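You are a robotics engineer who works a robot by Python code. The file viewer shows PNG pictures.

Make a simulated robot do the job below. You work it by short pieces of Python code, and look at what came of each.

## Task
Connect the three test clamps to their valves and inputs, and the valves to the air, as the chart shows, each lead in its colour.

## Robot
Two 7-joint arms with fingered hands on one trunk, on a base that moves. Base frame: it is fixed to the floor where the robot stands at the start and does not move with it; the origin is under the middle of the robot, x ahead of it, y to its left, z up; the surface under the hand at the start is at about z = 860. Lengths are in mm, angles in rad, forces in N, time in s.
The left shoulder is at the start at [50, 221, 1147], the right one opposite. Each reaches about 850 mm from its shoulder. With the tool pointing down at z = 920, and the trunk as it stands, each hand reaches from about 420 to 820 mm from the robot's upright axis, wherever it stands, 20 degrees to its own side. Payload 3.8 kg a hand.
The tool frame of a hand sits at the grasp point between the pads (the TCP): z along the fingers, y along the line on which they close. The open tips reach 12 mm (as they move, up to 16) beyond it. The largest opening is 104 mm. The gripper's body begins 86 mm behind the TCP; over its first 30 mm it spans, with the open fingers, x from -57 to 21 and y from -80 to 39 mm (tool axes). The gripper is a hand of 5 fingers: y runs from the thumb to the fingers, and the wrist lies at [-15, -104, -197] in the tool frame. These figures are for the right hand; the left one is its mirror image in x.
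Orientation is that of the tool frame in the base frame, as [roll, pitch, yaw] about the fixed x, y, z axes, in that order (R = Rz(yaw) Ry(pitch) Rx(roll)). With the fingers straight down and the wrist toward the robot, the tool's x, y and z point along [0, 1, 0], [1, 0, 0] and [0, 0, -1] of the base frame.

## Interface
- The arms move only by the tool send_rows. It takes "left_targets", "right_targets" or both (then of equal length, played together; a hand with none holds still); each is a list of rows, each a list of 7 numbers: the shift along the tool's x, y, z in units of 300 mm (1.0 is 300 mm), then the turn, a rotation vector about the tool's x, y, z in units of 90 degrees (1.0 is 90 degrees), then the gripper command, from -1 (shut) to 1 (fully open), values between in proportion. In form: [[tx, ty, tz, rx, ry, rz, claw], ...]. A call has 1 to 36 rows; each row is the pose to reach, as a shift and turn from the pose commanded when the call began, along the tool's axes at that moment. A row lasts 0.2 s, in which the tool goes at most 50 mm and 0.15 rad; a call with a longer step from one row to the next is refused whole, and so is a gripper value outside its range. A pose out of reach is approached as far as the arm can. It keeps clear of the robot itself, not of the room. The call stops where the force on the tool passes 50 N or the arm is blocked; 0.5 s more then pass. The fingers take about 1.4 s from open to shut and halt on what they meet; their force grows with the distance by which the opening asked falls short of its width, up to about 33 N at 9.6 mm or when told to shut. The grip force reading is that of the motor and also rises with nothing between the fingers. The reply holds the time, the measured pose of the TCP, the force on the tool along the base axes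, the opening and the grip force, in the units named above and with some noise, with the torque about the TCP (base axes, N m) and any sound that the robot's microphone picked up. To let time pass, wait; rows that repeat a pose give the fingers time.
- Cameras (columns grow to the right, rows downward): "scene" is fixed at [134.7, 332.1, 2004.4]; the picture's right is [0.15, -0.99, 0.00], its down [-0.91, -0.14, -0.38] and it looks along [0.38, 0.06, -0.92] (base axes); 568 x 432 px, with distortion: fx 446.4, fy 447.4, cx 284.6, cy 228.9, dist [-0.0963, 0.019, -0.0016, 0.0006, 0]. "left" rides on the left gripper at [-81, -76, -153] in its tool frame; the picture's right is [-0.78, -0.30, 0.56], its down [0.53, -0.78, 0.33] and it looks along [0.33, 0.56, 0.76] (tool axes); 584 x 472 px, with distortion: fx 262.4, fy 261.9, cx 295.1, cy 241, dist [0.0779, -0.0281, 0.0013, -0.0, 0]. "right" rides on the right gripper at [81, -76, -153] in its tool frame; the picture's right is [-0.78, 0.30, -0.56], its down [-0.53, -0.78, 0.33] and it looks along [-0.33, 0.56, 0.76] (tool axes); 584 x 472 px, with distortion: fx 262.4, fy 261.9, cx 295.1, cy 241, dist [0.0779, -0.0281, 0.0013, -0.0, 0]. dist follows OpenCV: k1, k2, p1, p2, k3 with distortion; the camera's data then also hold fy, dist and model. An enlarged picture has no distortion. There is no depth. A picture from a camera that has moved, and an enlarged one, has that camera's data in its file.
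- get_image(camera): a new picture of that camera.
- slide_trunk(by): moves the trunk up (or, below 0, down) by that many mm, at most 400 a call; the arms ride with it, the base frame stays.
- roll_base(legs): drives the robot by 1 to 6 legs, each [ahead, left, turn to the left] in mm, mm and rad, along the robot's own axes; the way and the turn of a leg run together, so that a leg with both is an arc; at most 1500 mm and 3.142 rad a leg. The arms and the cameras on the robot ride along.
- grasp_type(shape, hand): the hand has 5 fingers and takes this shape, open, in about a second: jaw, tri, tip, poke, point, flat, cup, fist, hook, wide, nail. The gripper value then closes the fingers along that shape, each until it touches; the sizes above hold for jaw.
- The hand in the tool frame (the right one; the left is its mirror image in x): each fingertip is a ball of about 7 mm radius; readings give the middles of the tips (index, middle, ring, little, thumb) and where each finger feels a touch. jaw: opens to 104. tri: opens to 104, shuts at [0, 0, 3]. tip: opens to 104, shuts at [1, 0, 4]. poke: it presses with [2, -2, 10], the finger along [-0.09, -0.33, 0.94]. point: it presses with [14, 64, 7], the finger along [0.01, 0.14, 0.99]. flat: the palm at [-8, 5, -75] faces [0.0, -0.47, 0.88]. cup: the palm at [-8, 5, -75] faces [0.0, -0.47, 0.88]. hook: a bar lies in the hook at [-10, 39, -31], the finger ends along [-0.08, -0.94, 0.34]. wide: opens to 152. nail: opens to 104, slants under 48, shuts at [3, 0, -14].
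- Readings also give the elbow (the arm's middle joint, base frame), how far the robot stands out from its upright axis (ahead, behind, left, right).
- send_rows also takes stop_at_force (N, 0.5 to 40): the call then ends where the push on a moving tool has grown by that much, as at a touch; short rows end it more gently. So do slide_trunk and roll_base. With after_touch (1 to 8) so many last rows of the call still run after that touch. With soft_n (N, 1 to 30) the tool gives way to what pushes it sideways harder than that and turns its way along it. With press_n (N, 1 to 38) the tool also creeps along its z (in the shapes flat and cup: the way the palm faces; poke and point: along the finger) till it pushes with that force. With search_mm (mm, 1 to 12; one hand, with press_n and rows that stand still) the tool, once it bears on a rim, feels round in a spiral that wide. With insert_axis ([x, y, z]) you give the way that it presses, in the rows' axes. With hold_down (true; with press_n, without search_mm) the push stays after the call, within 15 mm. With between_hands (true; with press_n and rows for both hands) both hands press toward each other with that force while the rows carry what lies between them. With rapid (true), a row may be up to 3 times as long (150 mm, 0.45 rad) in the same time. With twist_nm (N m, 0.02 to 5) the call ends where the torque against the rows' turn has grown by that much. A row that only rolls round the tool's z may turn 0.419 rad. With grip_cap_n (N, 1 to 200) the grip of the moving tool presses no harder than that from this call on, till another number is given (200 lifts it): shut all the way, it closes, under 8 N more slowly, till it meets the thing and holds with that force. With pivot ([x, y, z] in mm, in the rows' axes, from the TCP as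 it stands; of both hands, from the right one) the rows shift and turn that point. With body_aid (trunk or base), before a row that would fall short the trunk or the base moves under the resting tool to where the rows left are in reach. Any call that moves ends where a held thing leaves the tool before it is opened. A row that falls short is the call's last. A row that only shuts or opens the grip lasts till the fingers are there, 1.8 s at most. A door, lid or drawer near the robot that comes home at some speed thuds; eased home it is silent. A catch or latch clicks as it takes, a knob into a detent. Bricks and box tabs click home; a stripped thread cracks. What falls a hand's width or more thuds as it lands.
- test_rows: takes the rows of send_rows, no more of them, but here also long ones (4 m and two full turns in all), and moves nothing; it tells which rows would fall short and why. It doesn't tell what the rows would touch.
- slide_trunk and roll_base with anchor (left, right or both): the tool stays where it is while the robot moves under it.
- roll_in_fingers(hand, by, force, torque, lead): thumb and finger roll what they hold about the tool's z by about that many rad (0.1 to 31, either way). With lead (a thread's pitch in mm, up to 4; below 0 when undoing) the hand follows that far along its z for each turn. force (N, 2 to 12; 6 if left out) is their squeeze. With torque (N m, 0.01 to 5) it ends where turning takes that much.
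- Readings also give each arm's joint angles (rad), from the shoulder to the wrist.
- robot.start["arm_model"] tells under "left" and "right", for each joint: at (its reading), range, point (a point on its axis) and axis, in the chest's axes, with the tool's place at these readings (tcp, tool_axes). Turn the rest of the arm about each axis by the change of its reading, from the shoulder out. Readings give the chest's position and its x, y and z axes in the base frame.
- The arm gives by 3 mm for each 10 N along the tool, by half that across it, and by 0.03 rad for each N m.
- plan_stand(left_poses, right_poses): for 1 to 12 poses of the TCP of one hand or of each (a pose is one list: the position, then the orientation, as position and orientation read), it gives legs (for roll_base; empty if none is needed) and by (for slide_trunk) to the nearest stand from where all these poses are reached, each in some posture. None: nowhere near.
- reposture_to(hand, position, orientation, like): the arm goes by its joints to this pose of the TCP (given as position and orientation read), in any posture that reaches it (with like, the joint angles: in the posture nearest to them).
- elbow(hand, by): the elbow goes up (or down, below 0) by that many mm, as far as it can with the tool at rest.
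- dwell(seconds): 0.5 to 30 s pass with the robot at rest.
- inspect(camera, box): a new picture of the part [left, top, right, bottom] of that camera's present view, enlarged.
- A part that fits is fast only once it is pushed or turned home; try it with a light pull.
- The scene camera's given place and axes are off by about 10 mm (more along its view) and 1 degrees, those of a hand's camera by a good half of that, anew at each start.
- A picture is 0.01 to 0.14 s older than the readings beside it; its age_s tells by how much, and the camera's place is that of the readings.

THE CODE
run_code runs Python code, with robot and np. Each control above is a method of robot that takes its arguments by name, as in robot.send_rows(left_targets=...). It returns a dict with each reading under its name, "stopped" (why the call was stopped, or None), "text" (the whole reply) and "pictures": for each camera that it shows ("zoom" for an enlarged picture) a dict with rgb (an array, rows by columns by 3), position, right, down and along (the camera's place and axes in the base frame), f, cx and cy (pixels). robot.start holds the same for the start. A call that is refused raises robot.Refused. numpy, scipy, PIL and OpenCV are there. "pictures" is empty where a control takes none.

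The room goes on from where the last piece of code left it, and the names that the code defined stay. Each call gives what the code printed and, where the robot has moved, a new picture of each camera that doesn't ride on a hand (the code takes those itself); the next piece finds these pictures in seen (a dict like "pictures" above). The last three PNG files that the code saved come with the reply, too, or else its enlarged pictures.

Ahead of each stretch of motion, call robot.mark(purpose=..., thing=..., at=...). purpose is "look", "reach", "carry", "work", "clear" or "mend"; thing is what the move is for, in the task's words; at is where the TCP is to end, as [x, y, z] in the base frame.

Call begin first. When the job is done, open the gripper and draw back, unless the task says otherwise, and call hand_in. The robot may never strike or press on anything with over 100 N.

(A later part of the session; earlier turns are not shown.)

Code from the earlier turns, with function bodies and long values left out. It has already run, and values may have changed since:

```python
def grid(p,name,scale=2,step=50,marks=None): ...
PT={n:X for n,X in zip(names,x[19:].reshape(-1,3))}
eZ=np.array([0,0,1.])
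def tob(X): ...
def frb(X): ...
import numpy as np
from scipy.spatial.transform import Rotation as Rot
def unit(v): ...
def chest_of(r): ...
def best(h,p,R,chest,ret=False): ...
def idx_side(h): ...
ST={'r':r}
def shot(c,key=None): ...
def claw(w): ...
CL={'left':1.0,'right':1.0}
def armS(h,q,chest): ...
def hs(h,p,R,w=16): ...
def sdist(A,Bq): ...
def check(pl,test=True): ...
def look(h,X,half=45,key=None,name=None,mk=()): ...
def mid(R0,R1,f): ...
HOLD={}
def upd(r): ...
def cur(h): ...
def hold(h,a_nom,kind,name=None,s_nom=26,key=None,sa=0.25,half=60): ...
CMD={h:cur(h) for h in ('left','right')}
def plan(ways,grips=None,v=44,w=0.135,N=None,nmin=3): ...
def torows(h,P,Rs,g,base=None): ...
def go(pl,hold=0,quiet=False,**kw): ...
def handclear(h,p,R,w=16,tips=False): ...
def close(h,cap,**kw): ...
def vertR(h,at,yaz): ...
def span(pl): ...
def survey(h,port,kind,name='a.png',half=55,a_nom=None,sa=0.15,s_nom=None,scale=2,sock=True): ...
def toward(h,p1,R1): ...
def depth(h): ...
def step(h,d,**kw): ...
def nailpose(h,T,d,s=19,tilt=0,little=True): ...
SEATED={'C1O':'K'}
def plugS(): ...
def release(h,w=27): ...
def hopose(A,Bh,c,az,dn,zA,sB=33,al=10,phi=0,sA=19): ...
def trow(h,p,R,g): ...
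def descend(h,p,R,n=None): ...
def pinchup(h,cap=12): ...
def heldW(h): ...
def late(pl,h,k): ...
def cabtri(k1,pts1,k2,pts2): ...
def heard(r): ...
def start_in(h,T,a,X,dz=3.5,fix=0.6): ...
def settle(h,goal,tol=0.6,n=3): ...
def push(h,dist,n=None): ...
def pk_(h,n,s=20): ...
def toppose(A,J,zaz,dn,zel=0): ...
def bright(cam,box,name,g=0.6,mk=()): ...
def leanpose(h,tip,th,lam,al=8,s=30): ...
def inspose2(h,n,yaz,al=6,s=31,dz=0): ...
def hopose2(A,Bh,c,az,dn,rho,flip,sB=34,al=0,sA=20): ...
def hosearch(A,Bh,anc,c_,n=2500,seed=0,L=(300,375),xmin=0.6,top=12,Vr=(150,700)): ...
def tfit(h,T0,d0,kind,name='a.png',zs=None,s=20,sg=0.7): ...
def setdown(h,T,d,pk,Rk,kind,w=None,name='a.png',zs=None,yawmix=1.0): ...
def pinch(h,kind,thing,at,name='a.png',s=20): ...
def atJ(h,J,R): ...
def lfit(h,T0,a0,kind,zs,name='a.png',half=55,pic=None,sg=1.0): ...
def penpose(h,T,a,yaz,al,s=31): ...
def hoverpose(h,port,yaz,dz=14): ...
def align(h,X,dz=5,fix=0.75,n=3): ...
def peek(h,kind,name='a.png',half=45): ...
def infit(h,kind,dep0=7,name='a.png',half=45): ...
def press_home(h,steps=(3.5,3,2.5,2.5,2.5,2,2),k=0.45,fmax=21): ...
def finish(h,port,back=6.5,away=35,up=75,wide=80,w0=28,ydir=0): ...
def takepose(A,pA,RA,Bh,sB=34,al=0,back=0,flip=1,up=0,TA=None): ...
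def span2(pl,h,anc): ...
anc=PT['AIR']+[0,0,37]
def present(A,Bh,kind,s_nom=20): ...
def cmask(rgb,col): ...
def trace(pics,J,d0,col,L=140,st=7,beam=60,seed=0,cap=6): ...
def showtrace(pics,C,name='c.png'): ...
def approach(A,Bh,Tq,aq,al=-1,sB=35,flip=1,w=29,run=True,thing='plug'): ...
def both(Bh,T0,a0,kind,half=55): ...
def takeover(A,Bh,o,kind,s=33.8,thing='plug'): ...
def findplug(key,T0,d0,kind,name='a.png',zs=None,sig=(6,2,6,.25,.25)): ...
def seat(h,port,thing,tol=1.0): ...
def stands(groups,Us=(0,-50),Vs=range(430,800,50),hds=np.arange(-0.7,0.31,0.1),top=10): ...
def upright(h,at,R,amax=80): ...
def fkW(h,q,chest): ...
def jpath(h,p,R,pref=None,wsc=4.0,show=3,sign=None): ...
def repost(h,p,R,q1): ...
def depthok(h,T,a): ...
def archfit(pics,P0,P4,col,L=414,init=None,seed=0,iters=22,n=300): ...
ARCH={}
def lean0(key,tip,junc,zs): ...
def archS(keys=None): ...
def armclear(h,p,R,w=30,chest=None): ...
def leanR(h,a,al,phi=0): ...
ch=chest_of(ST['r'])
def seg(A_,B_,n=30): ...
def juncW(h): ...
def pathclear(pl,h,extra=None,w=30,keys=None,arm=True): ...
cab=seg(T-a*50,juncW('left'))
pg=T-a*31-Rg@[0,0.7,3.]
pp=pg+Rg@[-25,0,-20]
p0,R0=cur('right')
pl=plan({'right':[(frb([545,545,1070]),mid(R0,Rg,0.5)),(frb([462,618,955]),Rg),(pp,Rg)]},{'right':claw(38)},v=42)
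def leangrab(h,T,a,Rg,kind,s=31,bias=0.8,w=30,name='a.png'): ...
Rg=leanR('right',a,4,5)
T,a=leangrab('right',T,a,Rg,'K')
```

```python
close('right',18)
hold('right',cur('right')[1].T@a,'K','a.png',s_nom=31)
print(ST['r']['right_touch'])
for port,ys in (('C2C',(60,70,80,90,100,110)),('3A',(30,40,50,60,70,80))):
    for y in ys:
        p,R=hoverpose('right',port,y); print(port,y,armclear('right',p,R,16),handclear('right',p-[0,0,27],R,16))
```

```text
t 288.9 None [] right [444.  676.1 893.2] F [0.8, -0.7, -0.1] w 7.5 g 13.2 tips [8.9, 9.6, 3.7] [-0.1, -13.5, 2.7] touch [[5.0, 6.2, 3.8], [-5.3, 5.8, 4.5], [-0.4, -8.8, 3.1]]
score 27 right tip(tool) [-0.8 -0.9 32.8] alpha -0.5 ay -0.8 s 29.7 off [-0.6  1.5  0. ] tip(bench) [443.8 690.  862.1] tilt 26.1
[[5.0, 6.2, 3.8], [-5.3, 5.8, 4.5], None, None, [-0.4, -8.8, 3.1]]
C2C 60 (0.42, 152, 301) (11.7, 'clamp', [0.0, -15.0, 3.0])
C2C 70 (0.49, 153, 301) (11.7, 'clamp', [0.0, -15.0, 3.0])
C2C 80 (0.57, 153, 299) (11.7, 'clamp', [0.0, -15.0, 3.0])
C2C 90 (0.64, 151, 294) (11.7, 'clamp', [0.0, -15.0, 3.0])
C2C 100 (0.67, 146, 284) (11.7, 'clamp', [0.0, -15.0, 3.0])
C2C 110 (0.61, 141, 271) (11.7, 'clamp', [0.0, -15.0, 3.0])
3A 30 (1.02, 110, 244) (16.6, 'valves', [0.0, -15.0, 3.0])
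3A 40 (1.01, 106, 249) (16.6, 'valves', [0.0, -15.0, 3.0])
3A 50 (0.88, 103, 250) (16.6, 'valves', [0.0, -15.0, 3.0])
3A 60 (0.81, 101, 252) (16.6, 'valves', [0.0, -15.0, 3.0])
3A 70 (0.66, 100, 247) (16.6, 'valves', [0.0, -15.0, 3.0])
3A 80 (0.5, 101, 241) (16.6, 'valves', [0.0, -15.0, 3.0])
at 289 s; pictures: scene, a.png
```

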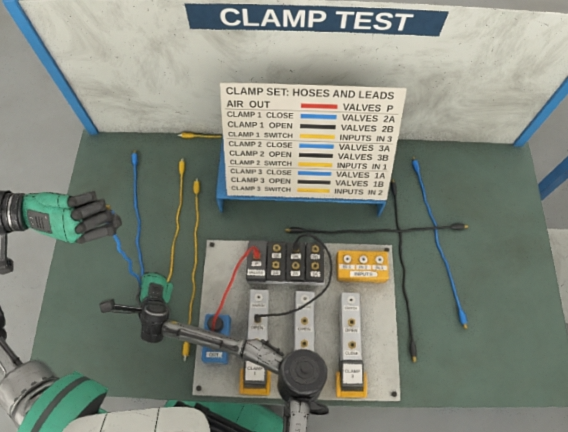

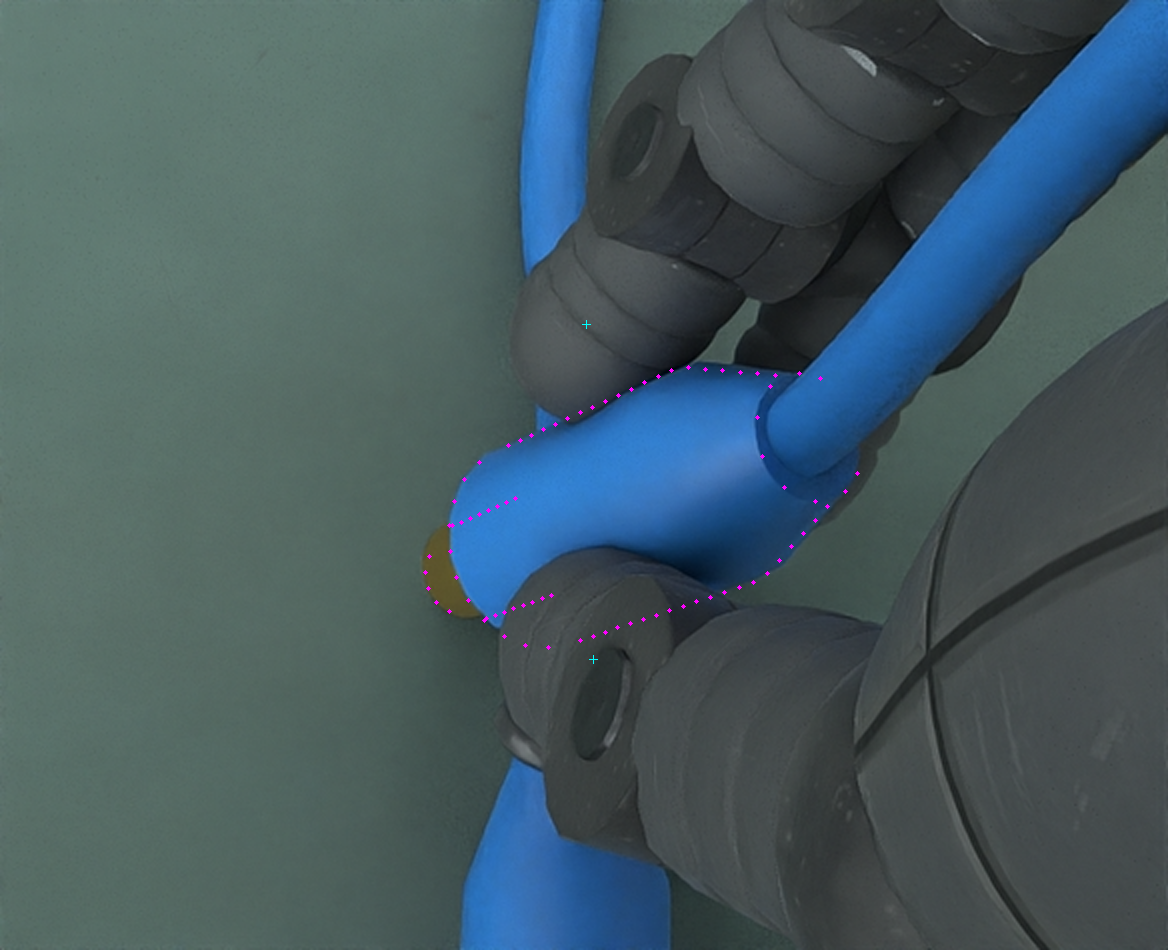

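```python
print(tob(ARCH['R'][::4]).round().tolist() if False else [tob(x).round().tolist() for x in ARCH['R'][::4]])
pL,RL=cur('left'); print('L z',tob(RL[:,2]*100),'a',tob(heldW('left')[1]*100), np.round(ST['r']['left_joint angles'],2))
def followsearch(A,Bh,pB,RB,c_,L=(335,370),n=400,seed=0,zr=(1150,1340),top=10,R0=None,xmin=0.3):
    rng=np.random.default_rng(seed); Tt,at=HOLD[Bh]; JB=pB+RB@(Tt-at*50); sb=best(Bh,pB,RB,c_,True); SB=np.r_[armS(Bh,sb[1],c_),hs(Bh,pB,RB,30)]
    R0=cur(A)[1] if R0 is None else R0; res=[]; k=0; sg=-idx_side(A)
    while k<n:
        J=(tob(JB)+np.array([rng.uniform(-200,330),rng.uniform(-330,330),0])).round(-1); J[2]=round(rng.uniform(*zr),-1); d=frb(J)-JB; l=np.linalg.norm(d); dB=RB.T@d/l; dB[0]*=idx_side(Bh)
        if not L[0]<l<L[1] or dB[0]<xmin: continue
        k+=1; zaz=round(rng.uniform(-110,10),-1)*sg; dn=round(rng.uniform(-80,0),-1); zel=round(rng.uniform(-50,10),-1)
        R=toppose(A,J,zaz,dn,zel)[1]; p,R=atJ(A,J,R); sa=best(A,p,R,c_,True)
        if sa[0]<0.3: continue
        aa=sdist(np.r_[armS(A,sa[1],c_),hs(A,p,R,16)],SB)
        if aa<35: continue
        rot=Rot.from_matrix(R0.T@R).magnitude(); bend=np.degrees(np.arccos((R@HOLD[A][1])@d/l))
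        if bend>80: continue
        res.append((round(float(min(sa[0],0.7)+0.6*min(dB[0],0.7)-0.25*rot),2),round(float(sa[0]),2),J.tolist(),zaz,dn,zel,round(l),dB.round(1).tolist(),round(aa),round(rot,2),round(bend)))
    res.sort(key=lambda x:-x[0])
    for r_ in res[:top]: print(r_)
    return res
pH,RH=hoverpose('right','C2C',55); print(best('right',pH,RH,ch))
res=followsearch('left','right',pH,RH,ch,n=900,xmin=0.2)
```

```text
[[315.0, 476.0, 961.0], [327.0, 469.0, 1018.0], [360.0, 455.0, 1060.0], [402.0, 437.0, 1086.0], [444.0, 420.0, 1097.0], [479.0, 405.0, 1094.0], [506.0, 393.0, 1078.0], [522.0, 386.0, 1053.0], [530.0, 383.0, 1021.0], [537.0, 384.0, 987.0]]
L z [ 55.2 -66.6 -50.1] a [56.  -7.1 82.5] [ 1.2  1.3 -0.1  1.9  2.3 -1.2 -1.2]
0.37877106271533467
(0.77, 0.71, [170.0, 260.0, 1290.0], -90.0, -50.0, -50.0, 345, [0.4, -0.3, -0.9], 121, 0.65, 78)
(0.72, 0.73, [280.0, 320.0, 1330.0], -70.0, -70.0, -40.0, 354, [0.2, 0.1, -1.0], 177, 0.43, 53)
(0.72, 0.64, [140.0, 300.0, 1270.0], -100.0, -70.0, -40.0, 345, [0.5, -0.2, -0.8], 144, 0.93, 63)
(0.71, 0.7, [170.0, 300.0, 1300.0], -110.0, -60.0, -30.0, 356, [0.4, -0.2, -0.9], 148, 1.0, 59)
(0.7, 0.65, [190.0, 320.0, 1290.0], -100.0, -60.0, -40.0, 341, [0.4, -0.1, -0.9], 151, 0.83, 67)
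(0.7, 0.68, [310.0, 360.0, 1320.0], -60.0, -80.0, -40.0, 351, [0.2, 0.2, -1.0], 195, 0.42, 52)
(0.7, 0.61, [170.0, 300.0, 1280.0], -90.0, -70.0, -40.0, 338, [0.5, -0.2, -0.9], 143, 0.76, 63)
(0.69, 0.66, [220.0, 250.0, 1330.0], -70.0, -70.0, -40.0, 363, [0.2, -0.2, -1.0], 148, 0.43, 53)
(0.69, 0.61, [180.0, 330.0, 1310.0], -90.0, -70.0, -40.0, 365, [0.4, -0.1, -0.9], 179, 0.76, 63)
(0.68, 0.78, [320.0, 400.0, 1320.0], -80.0, -70.0, -50.0, 364, [0.2, 0.3, -0.9], 220, 0.67, 69)
at 289 s; pictures: none, as the robot has not moved
```

```python
p0,R0=cur('right'); pH,RH=hoverpose('right','C2C',55)
RLf=toppose('left',[290,390,1310],-65,-70,-40)[1]; pLf,_=atJ('left',[300,390,1310],RLf)
Rm=mid(R0,RH,0.45); Rm2=mid(R0,RH,0.8)
pl=plan({'right':[(frb([440,655,960]),mid(R0,RH,0.1)),(frb([410,560,1085]),Rm),(frb([375,440,1130]),Rm2),(frb([338,310,1065]),RH),(pH,RH)],
         'left':[(atJ('left',[440,640,1345],mid(RL,RLf,0.2))[0],mid(RL,RLf,0.2)),(atJ('left',[380,580,1345],mid(RL,RLf,0.6))[0],mid(RL,RLf,0.6)),(pLf,RLf)]},v=40)
late(pl,'left',3)
check(pl); print(span(pl)); pathclear(pl,'right',None,16)
print([round(sdist(np.r_[(p_+R_@HOLD['right'][0]),4][None],archS())) for p_,R_ in zip(pl['right'][0],pl['right'][1].as_matrix())])
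print([round(sdist(hs('right',p_,R_,16),hs('left',q_,S_,16))) for p_,R_,q_,S_ in zip(pl['right'][0],pl['right'][1].as_matrix(),pl['left'][0],pl['left'][1].as_matrix())])
```

```text
left N 19 clear 0 (99.0, 'table', [-2.0, 15.0, -14.0]) track (0.18, 0.52, 60) [1.74, 0.6, -0.63, 1.98, 1.86, -1.22, -0.69]
right N 19 clear 18 (37.9, 'head', [0.0, -15.0, 3.0]) track (0.68, 0.26, 66) [0.97, 1.01, -0.71, 2.13, 1.63, -1.33, -0.42]
arm-arm 9 126
every row is in reach
left fingertips at the last pose, as now bent (base frame): [[258.0, 406.0, 1336.0], [257.0, 440.0, 1369.0], [265.0, 440.0, 1387.0], [271.0, 440.0, 1397.0], [275.0, 423.0, 1330.0]]
right fingertips at the last pose, as now bent (base frame): [[291.0, 314.0, 964.0], [307.0, 306.0, 965.0], [313.0, 282.0, 1024.0], [322.0, 276.0, 1030.0], [289.0, 291.0, 964.0]]
[409, 381, 344, 310, 285, 270, 259, 246, 235, 229, 229, 237, 249, 264, 282, 304, 331, 347, 352]
[[68, 47, 0.26, 14], [71, 75, 0.28, 33], [77, 99, 0.33, 55], [85, 99, 0.39, 79], [83, 99, 0.46, 107], [83, 99, 0.55, 132], [78, 99, 0.64, 163], [65, 99, 0.61, 161], [51, 99, 0.59, 188], [39, 99, 0.57, 214], [32, 99, 0.55, 233], [43, 99, 0.51, 253], [62, 99, 0.47, 265], [81, 99, 0.44, 275], [100, 99, 0.41, 289], [120, 96, 0.39, 294], [138, 63, 0.38, 295], [149, 44, 0.38, 297], [152, 38, 0.38, 298]]
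[255, 240, 221, 202, 181, 154, 123, 89, 55, 24, 19, 47, 80, 114, 147, 176, 199, 207, 210]
[211, 188, 163, 151, 150, 151, 144, 134, 128, 126, 130, 138, 150, 163, 173, 185, 200, 208, 211]
at 289 s; pictures: scene
```

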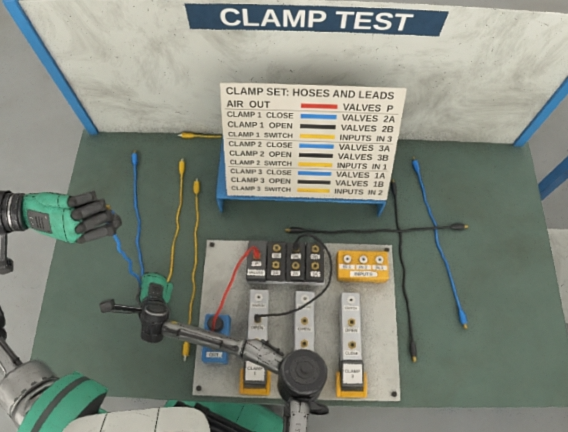

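```python
pl=plan({'right':[(frb([440,655,960]),mid(R0,RH,0.1)),(frb([408,560,1090]),Rm),(frb([368,440,1135]),Rm2),(frb([336,310,1065]),RH),(pH,RH)],
         'left':[(atJ('left',[435,660,1375],mid(RL,RLf,0.2))[0],mid(RL,RLf,0.2)),(atJ('left',[375,590,1375],mid(RL,RLf,0.6))[0],mid(RL,RLf,0.6)),(pLf,RLf)]},v=40)
late(pl,'left',2)
check(pl); sp=span(pl); print(sp)
assert max(sp[1:])<400
robot.mark(purpose='carry',thing='blue lead to clamp 2 CLOSE',at=pH.tolist())
go(pl,hold=1)
T,a,X=survey('right','C2C','K')
grid(shot('left','l'),'b.png')
```

```text
left N 19 clear 0 (99.0, 'table', [-2.0, 15.0, -14.0]) track (0.21, 0.45, 60) [1.74, 0.6, -0.63, 1.98, 1.86, -1.22, -0.69]
right N 19 clear 18 (37.9, 'head', [0.0, -15.0, 3.0]) track (0.69, 0.26, 66) [0.97, 1.01, -0.71, 2.13, 1.63, -1.33, -0.42]
arm-arm 2 135
every row is in reach
left fingertips at the last pose, as now bent (base frame): [[258.0, 406.0, 1336.0], [257.0, 440.0, 1369.0], [265.0, 440.0, 1387.0], [271.0, 440.0, 1397.0], [275.0, 423.0, 1330.0]]
right fingertips at the last pose, as now bent (base frame): [[291.0, 314.0, 964.0], [307.0, 306.0, 965.0], [313.0, 282.0, 1024.0], [322.0, 276.0, 1030.0], [289.0, 291.0, 964.0]]
[409, 380, 345, 316, 297, 290, 288, 276, 263, 254, 251, 255, 263, 274, 289, 309, 333, 347, 352]
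["left joints allow a turn about the tool's z of: [2.618, -3.316]", "right joints allow a turn about the tool's z of: [2.967, -2.793]"]
err [-0.5 -2.5  1.7] 0.006 t 293.4 None [] right [327.5 263.4 965.5] F [0.1, -0.2, -1.0] w 5.7 g 18.6 tips [8.9, 9.6, 3.7] [0.1, -11.4, 3.2] touch [[6.4, 7.3, 3.3], [-6.6, 6.4, 4.0], [0.0, -6.1, 3.1]]
err [ 3.7 -1.8  1. ] 0.005 t 293.4 None [] left [ 319.5  366.1 1326.1] F [-0.6, -0.4, -1.3] w 9.9 g 11.9 tips [-4.2, 10.8, -14.2] [-3.3, -12.7, -16.1] touch [[-4.1, 6.8, -14.5], [-2.9, -9.2, -15.4]]
score 27 right tip(tool) [ 0.2 -0.7 32.8] alpha 2.4 ay -2.0 s 29.4 off [-1.2  1.3  0.1] tip(bench) [328.5 264.  932.4] tilt 2.8
  socket shift [ 0.8 -1.8 -0.2]  tip-hole (bench) [-0.8  5.1 12.6]  depth -0.1 lateral 5.2  axis [-0.05, 0.01, -1.0]
at 297 s; pictures: scene, a.png, b.png
```

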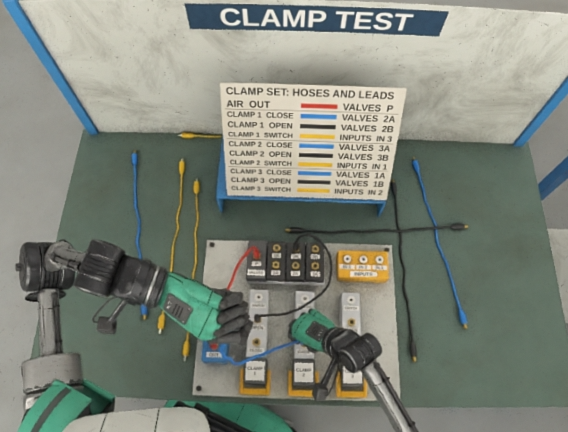

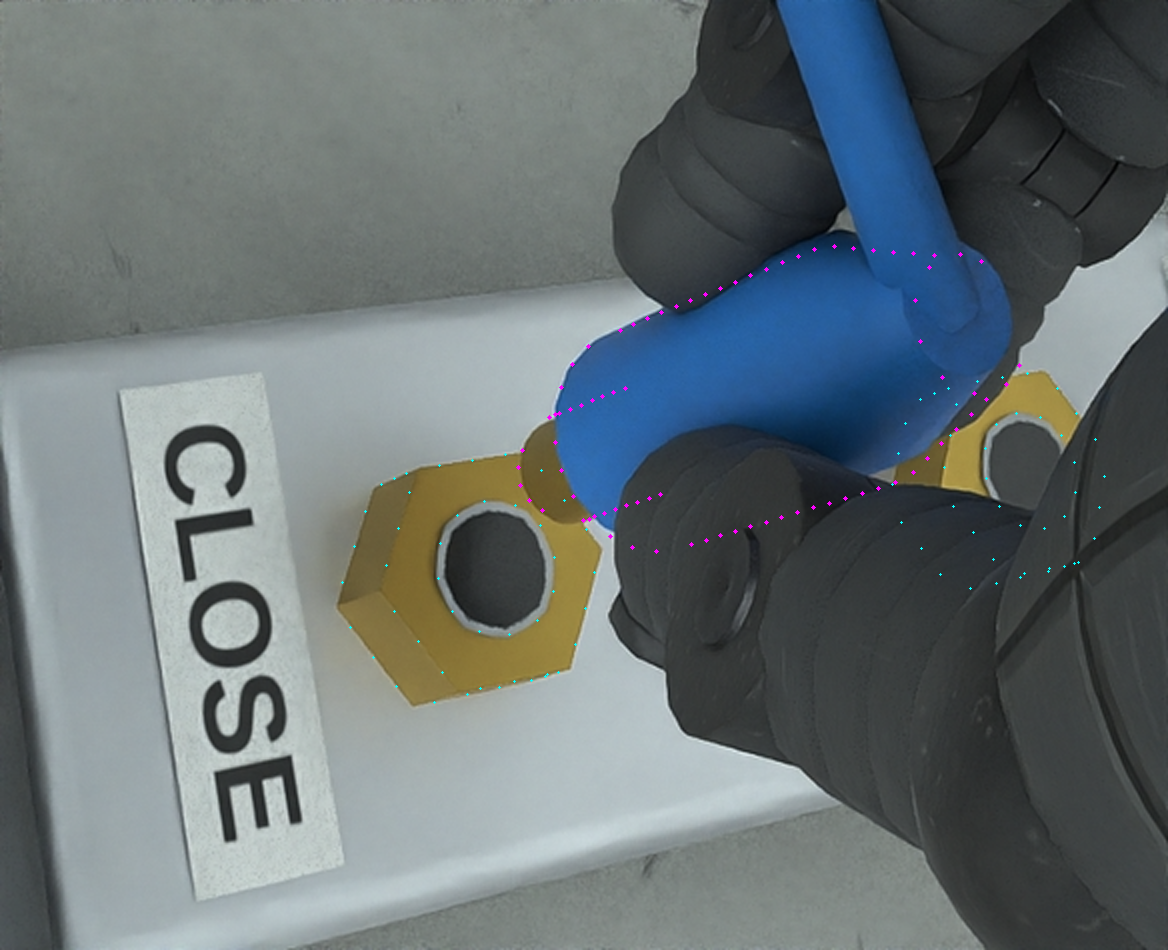

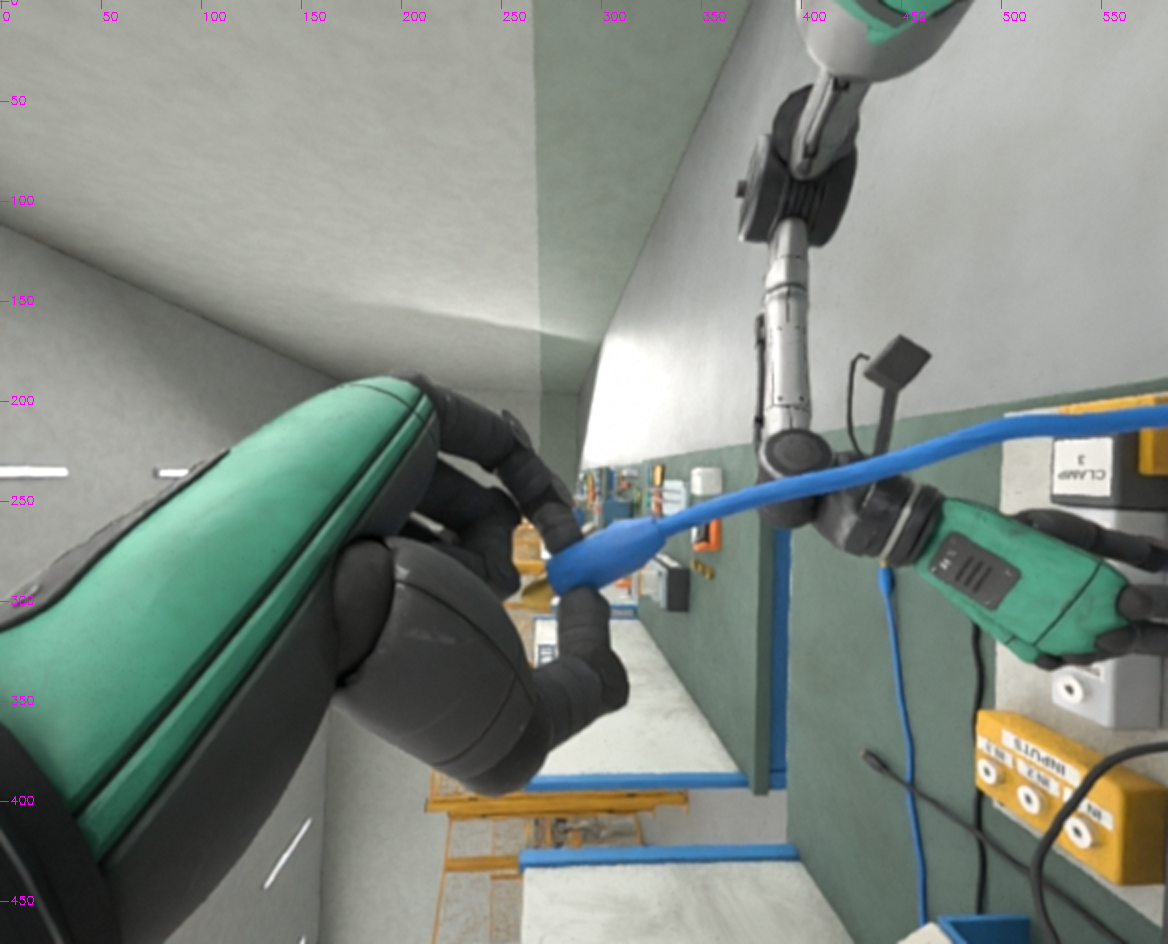

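```python
ok=seat('right','C2C','blue plug into clamp 2 CLOSE'); print(ok)
peek('right','K')
```

```text
tip [0.4 1.4 4.3] F [ 0.4 -0.1  0.1] g 18.1 None
tip [ 0.2 -0.6 -1.3] F [0.8 0.4 0.4]
tip [-0.9 -1.  -3.1] F [1.4 1.2 3.3] g 17.2 None []
NOT SINKING
False
at 300 s; pictures: scene, a.png
```

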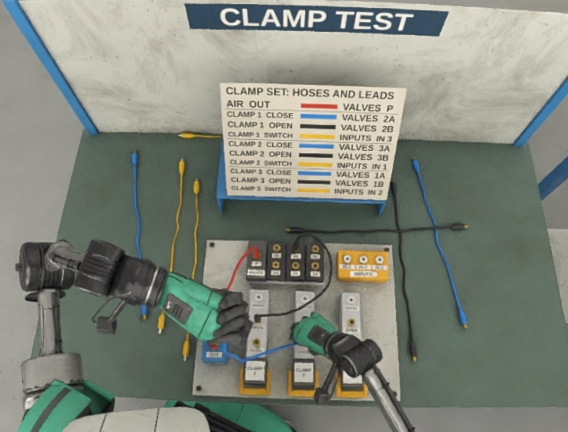

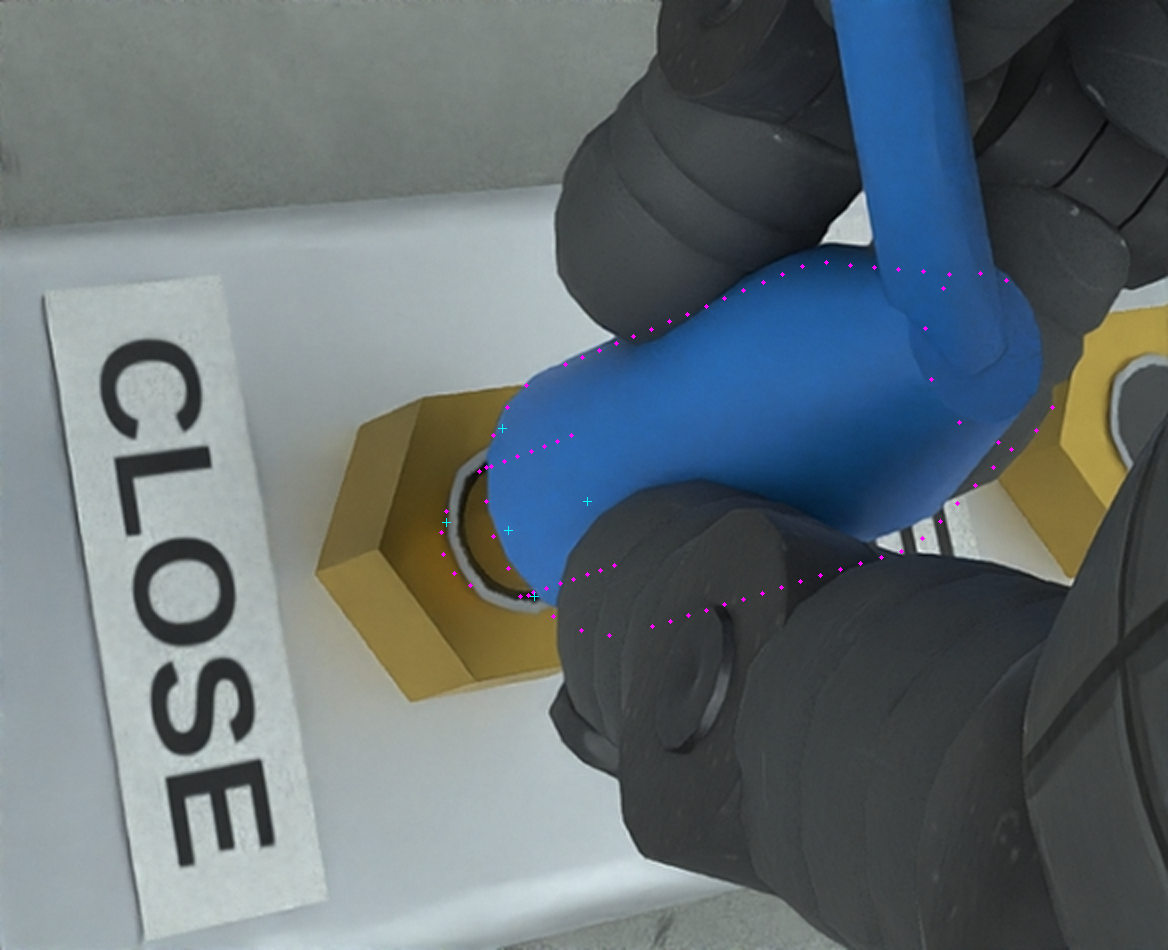

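```python
def seat(h,port,thing,tol=1.0):
    robot.mark(purpose='work',thing=thing,at=(X-[0,0,13.4]-cur(h)[1]@HOLD[h][0]).tolist())
    align(h,X); e=frb(depth(h)); lat=-e*[1,1,0]*(0.6 if np.linalg.norm(e[:2])>0.5 else 0)
    if np.linalg.norm(e[:2])>2.0:
        step(h,lat); e=frb(depth(h)); lat=-e*[1,1,0]*(0.5 if np.linalg.norm(e[:2])>0.7 else 0)
    p,R=CMD[h]; dz=e[2]+3.5; P=np.array([p+lat-eZ*dz*f for f in (0.25,0.55,0.85,1,1)])
    r=upd(robot.send_rows(**{h+'_targets':torows(h,P,Rot.from_matrix([R]*5),np.full(5,CL[h]))})); CMD[h]=(P[-1],R); d=depth(h); F=r[h+'_ft_force'][2]; print('tip',d,'F',tob(r[h+'_ft_force']))
    if d[2]>-1.5 and F>3: print('ON RIM'); return False
    if press_home(h,steps=(3.5,)): return True
    if depth(h)[2]>-3.0 and ST['r'][h+'_ft_force'][2]>4.5: print('NOT SINKING'); return False
    return press_home(h,steps=(4,3.5,3,2.5,2,2))
ok=press_home('right',steps=(4,3.5,3,2.5,2,2)); print(ok)
peek('right','K')
```

```text
tip [-2.1  0.3 -6.8] F [-0.4  0.5  4.8] g 18.1 None []
tip [-0.2 -1.2 -8.3] F [-0.1 -0.3  9.4] g 17.9 None []
tip [  0.1  -0.3 -13.1] F [-0.  -0.2  9.9] g 18.2 None []
tip [ -0.7  -0.2 -13.7] F [-1.8 -2.2 13. ] g 18.1 None []
tip [ -1.3  -0.2 -14.4] F [-0.4 -0.2 14.6] g 18.0 None []
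tip [ -0.6   0.1 -13.4] F [-1.1 -1.5 18. ] g 17.9 None []
False
at 305 s; pictures: scene, a.png
```

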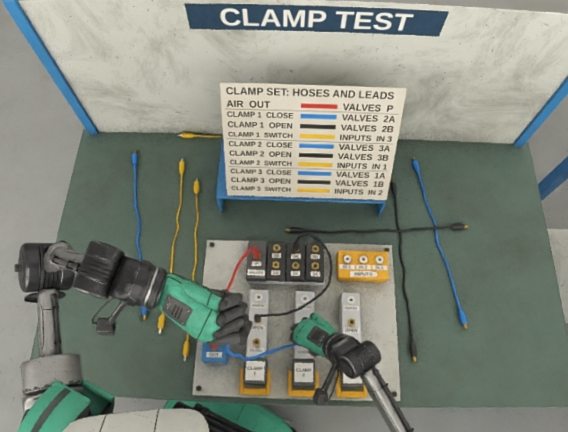

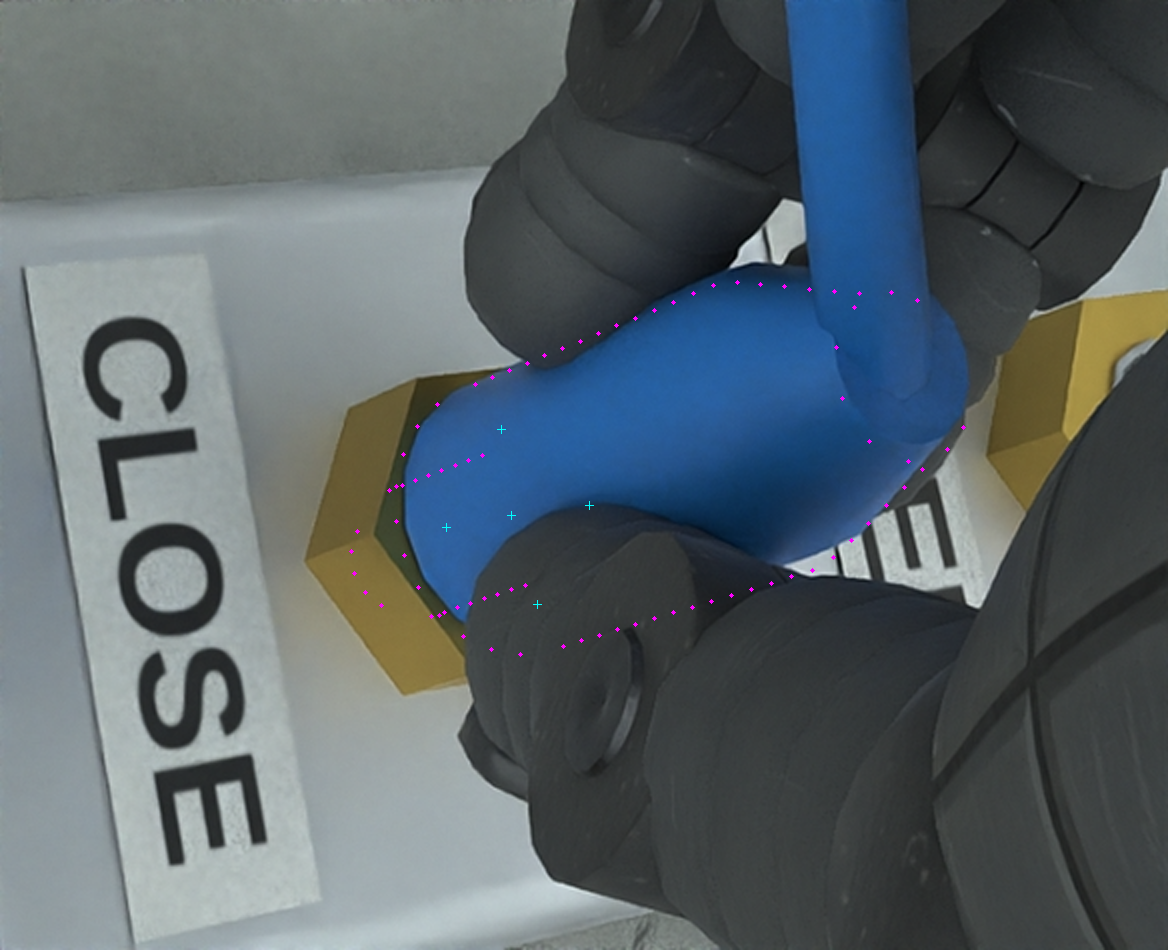

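```python
print(ST['r']['text']); print(tob(CMD['right'][0]-cur('right')[0]))
r=step('right',[0,0,9.5])
print(r['text'][-400:])
```

```text
time: 304.4
left_position: [271.0, 403.7, 1327.1]
left_orientation: [2.756, -0.806, -0.502]
left_ft_force: [-0.2, 1.3, 0.3]
left_ft_torque: [0.0, -0.01, 0.01]
left_width: 10.8
left_grip_force: 11.8
left_shape: nail
left_fingertips: [[-4.3, 10.7, -15.3], [7.7, -2.9, -58.1], [26.2, -4.5, -66.3], [37.1, -5.5, -70.7], [-3.5, -13.5, -15.0]]
left_touch: [[-2.9, 6.8, -14.9], -, -, -, [-3.6, -9.5, -14.7]]
left_joint angles: [1.801, 0.661, -0.705, 1.991, 1.927, -1.15, -0.71]
left_elbow: [317.8, 817.8, 1199.2]
right_position: [294.8, 296.5, 939.6]
right_orientation: [3.102, 0.034, 2.649]
right_ft_force: [-0.9, -1.6, 18.0]
right_ft_torque: [0.04, 0.0, -0.01]
right_width: 5.7
right_grip_force: 17.9
right_shape: tri
right_fingertips: [[8.9, 9.6, 3.7], [-8.6, 9.3, 3.3], [-25.3, -5.0, -65.4], [-36.4, -5.3, -70.1], [0.1, -11.4, 3.2]]
right_touch: [[6.1, 6.7, 4.0], [-6.7, 7.2, 6.2], -, -, [0.3, -5.9, 3.4]]
right_joint angles: [1.196, 1.164, -1.077, 2.157, 1.695, -1.063, -0.492]
right_elbow: [-23.4, 18.1, 1096.6]
right joints allow a turn about the tool's z of: [2.793, -2.967]
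trunk travel left (down, up): [-229.0, 227.0]
robot x, y, heading: [-65.4, 528.7, -0.279]
stands out: [470.0, 348.0, 463.0, 552.0]
chest position: [-55.8, 524.9, 1157.6]
chest axes: [[0.9524, -0.2739, -0.1337], [0.2764, 0.961, 0.0], [0.1285, -0.0369, 0.991]]
[ 0.  -2.8 -9.3]
tip [ -1.3  -2.1 -14.3] F [ 0.1 -0.9 -0.7] g 18.2 None [] [[6.7, 6.5, 3.6], [-6.4, 7.3, 6.7], [0.2, -6.1, 3.2]]
1, -1.114, 2.159, 1.714, -1.063, -0.487]
right_elbow: [-25.5, 17.5, 1099.2]
right joints allow a turn about the tool's z of: [2.967, -2.967]
trunk travel left (down, up): [-229.0, 227.0]
robot x, y, heading: [-65.4, 528.7, -0.279]
stands out: [471.0, 348.0, 462.0, 552.0]
chest position: [-54.5, 524.5, 1156.4]
chest axes: [[0.952, -0.2736, -0.1371], [0.2763, 0.9611, 0.0], [0.1318, -0.0379, 0.9906]]
at 306 s; pictures: scene
```

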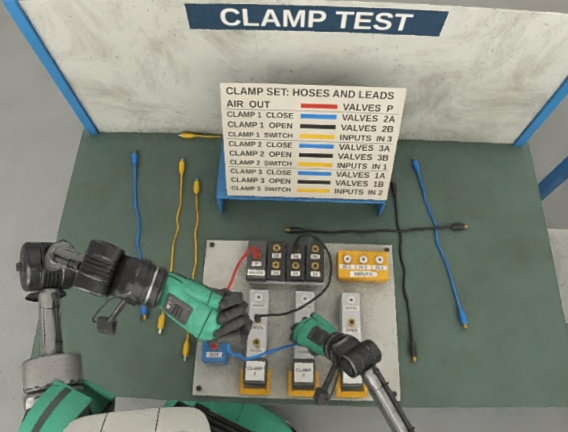

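```python
r=step('right',[0,0,3.0])
print([l for l in r['text'].split('\n') if 'heard' in l or 'mean' in l])
peek('right','K')
```

```text
tip [ -1.   -1.5 -12.4] F [-0.1  0.8 -6.5] g 17.6 None [] [[7.1, 7.5, 4.1], [-5.7, 7.0, 4.5], [-0.4, -5.7, 2.6]]
[]
at 307 s; pictures: scene, a.png
```

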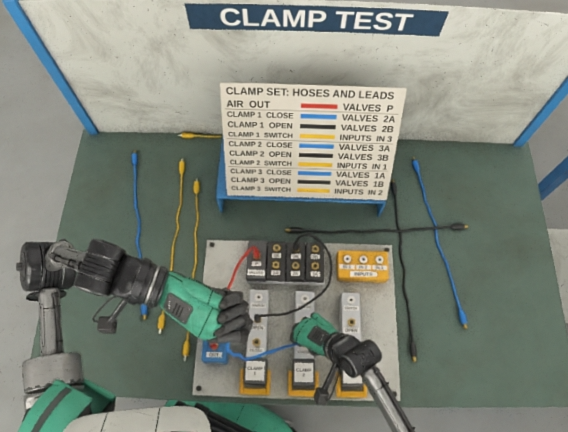

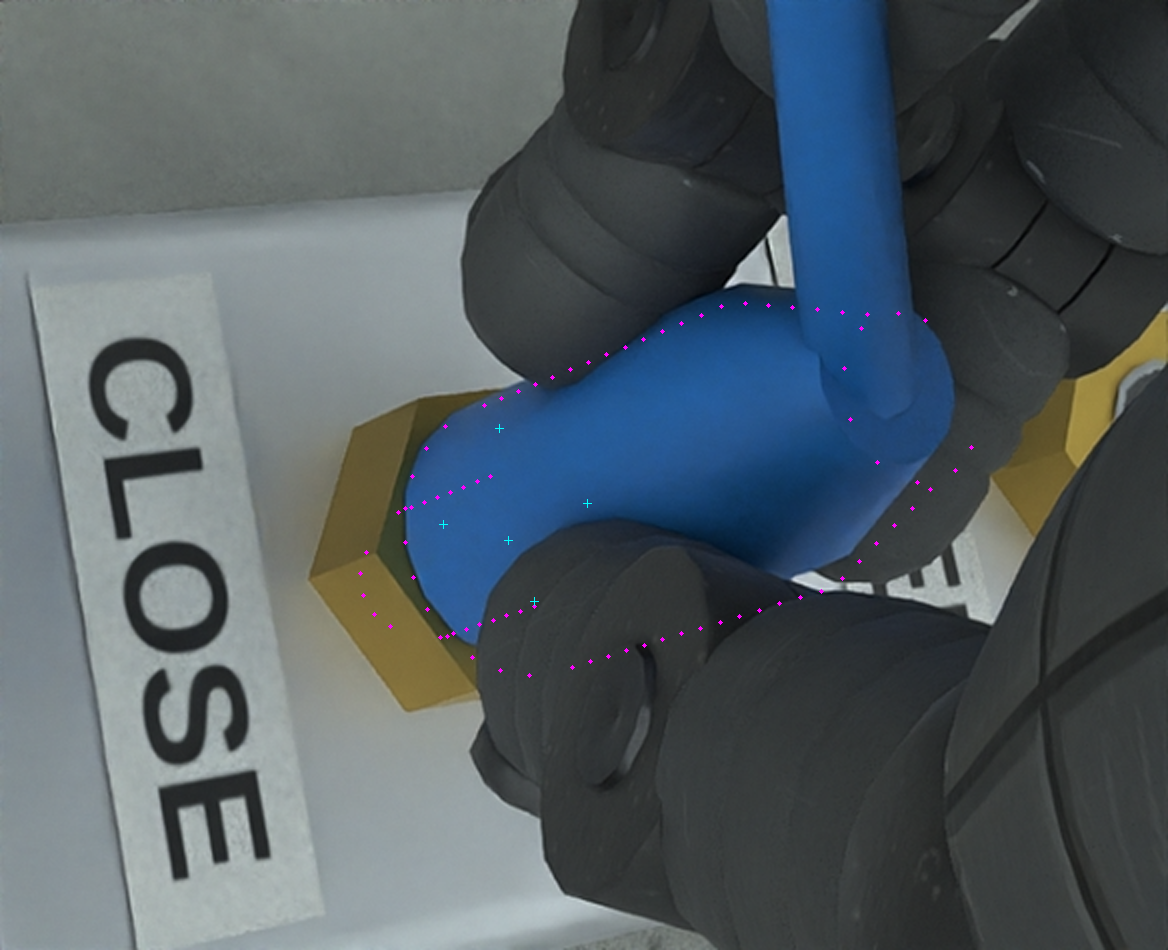

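```python
Tq,aq,H=infit('right','K',dep0=13)
z=look('right',PT['C1O']+[0,0,15],30,'c1o'); grid(z,'b.png')
z=look('right',X+[0,0,3],22,'c2c'); grid(z,'c.png')
```

```text
score 23 tip-hole [  1.1   1.1 -12.7] axis [  9.4   6.1 -99.4]
right tip(tool) [-1.   2.2 33.8] alpha -1.0 ay 4.1 s 30.6 off [-0.6  1.  -0.1] tip(bench) [331.  259.2 906.5] tilt 6.4
at 307 s; pictures: a.png, b.png, c.png
```

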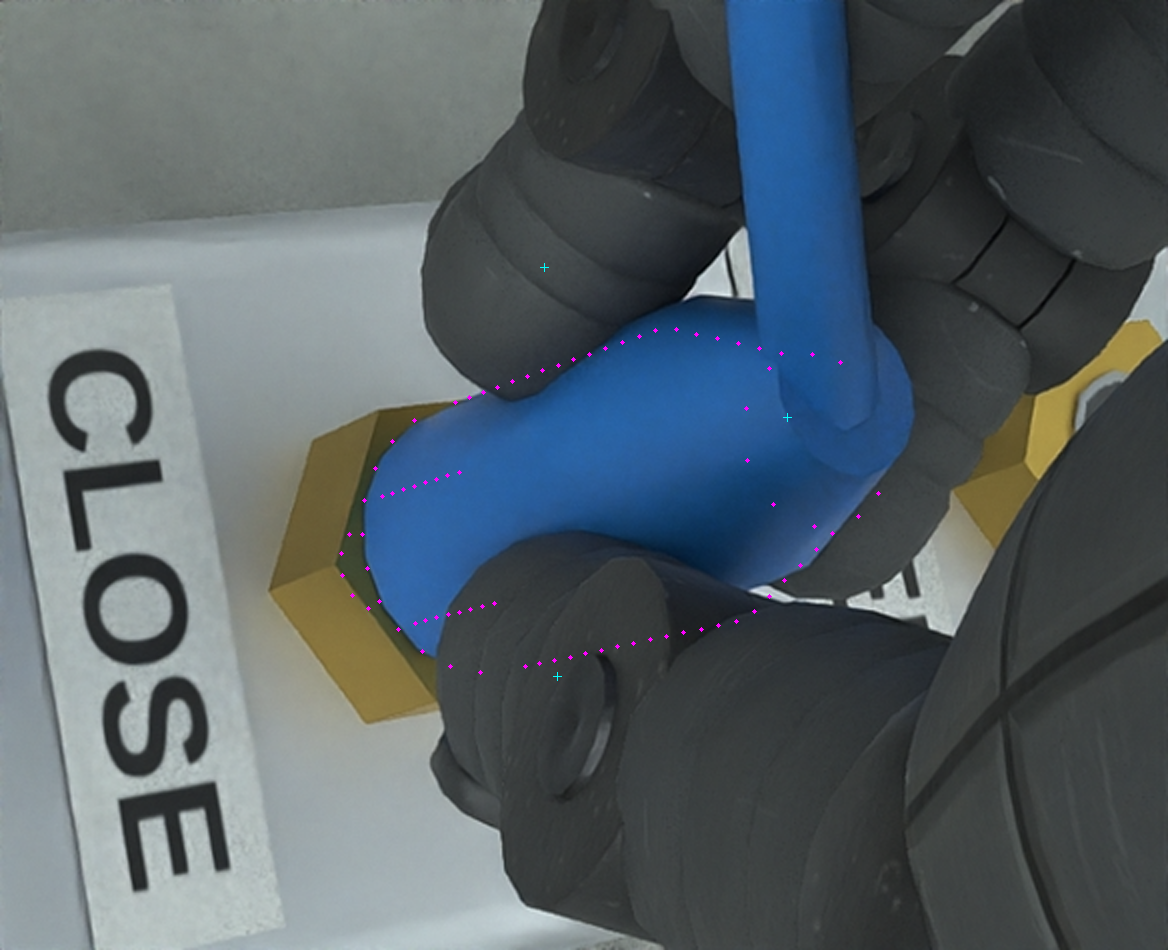

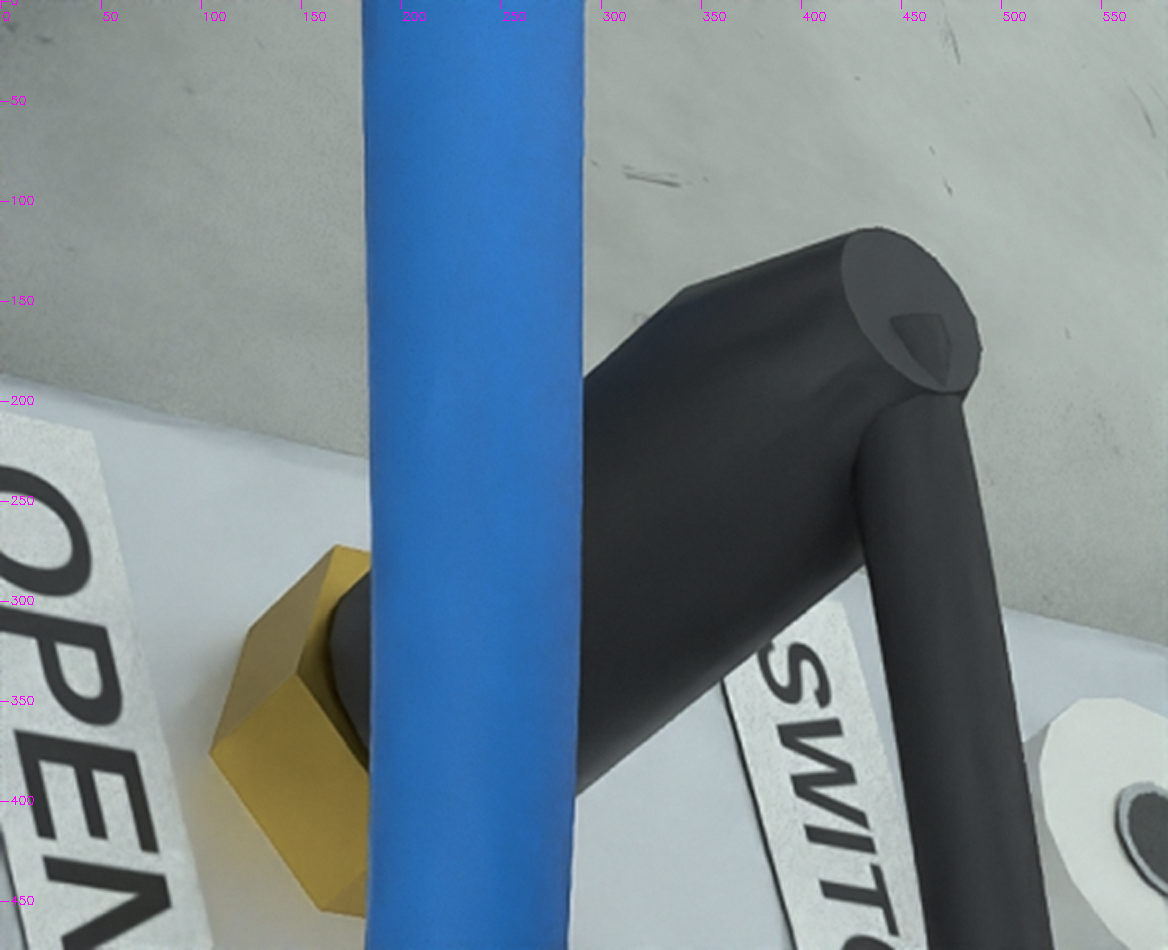

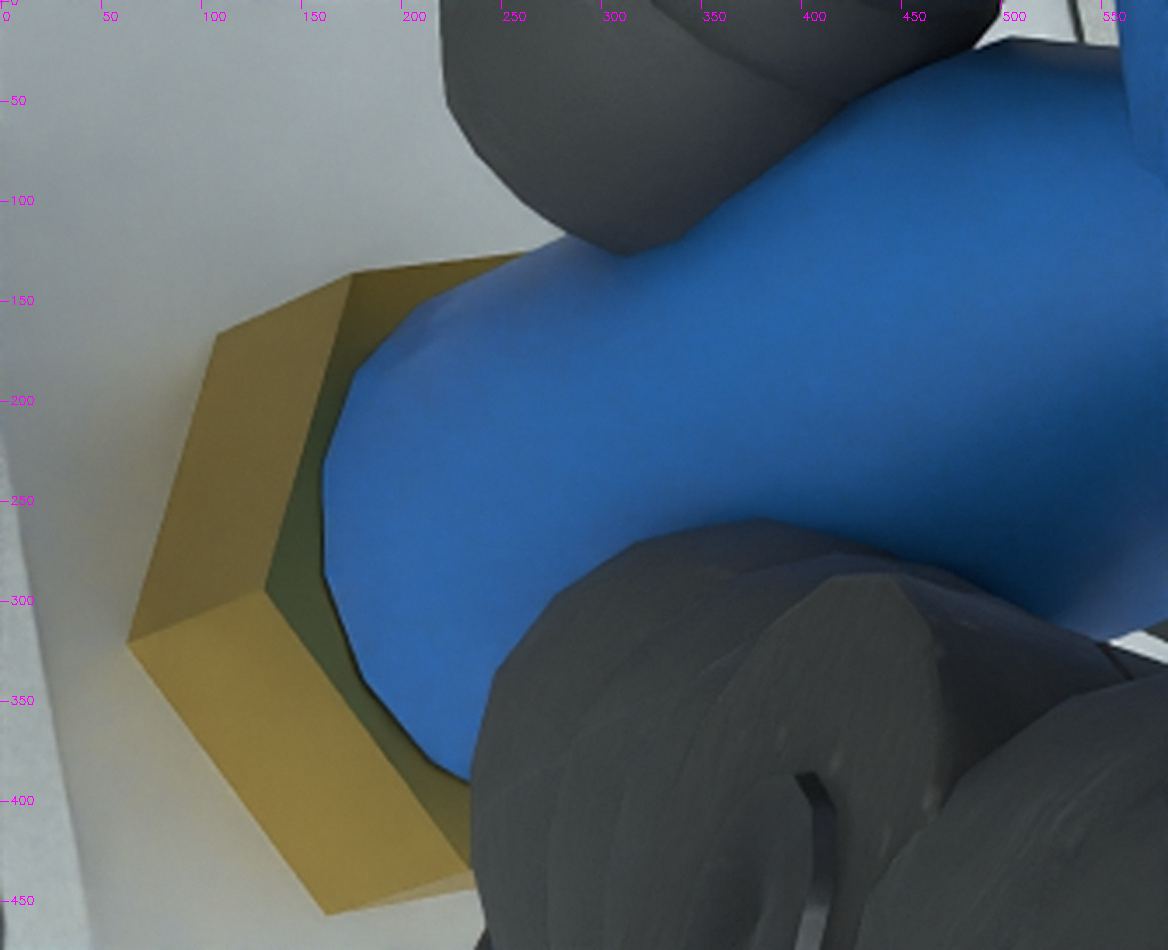

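```python
SEATED.add('C2C')
def letgo(h,port,away=35,up=75,wide=80,w0=28,ydir=0):
    p,R=CMD[h]; sd=unit(R[:,0]*[1,1,0])*(-idx_side(h))*away+unit(R[:,1]*[1,1,0])*ydir
    robot.mark(purpose='clear',thing='plug in '+port,at=(cur(h)[0]+[0,0,up]+sd).tolist())
    release(h,w0); p=CMD[h][0]
    zz=np.array([6,15,25,36,50,64,75])/75*up; ff=[0,0,0.05,0.3,0.6,0.87,1]; ww=[w0,w0+4,45,60,72,wide,wide]
    pl={h:(np.array([p+[0,0,z]+sd*f for z,f in zip(zz,ff)]),Rot.from_matrix([R]*7),np.array([claw(w) for w in ww]))}
    return go(pl)
letgo('right','C2C',away=40,up=85)
anc=PT['C2C']+[0,0,37]; ch=chest_of(ST['r'])
for c,az,dn,rho in (([620,350,1135],0,20,30),([600,330,1160],0,20,30),([590,330,1190],0,20,30),([600,300,1170],0,20,30),([590,330,1190],0,30,30),([590,330,1190],10,20,30),([590,330,1190],0,20,45)):
    A_,B_,a_=hopose2('left','right',c,az,dn,rho,1); J=frb(c)-a_*30; l=np.linalg.norm(anc-J); dB=B_[1].T@unit(anc-J)
    print(c,az,dn,rho,round(l),dB.round(2),armclear('left',*A_,16),armclear('right',*B_,30),handclear('left',*A_)[:2],handclear('right',*B_)[:2])
grid(shot('right','r'),'a.png')
```

```text
Traceback (most recent call last):
  File "code188", line 1, in <module>
    SEATED.add('C2C')
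    ^^^^^^^^^^
AttributeError: 'dict' object has no attribute 'add'
at 307 s; pictures: none, as the robot has not moved
```

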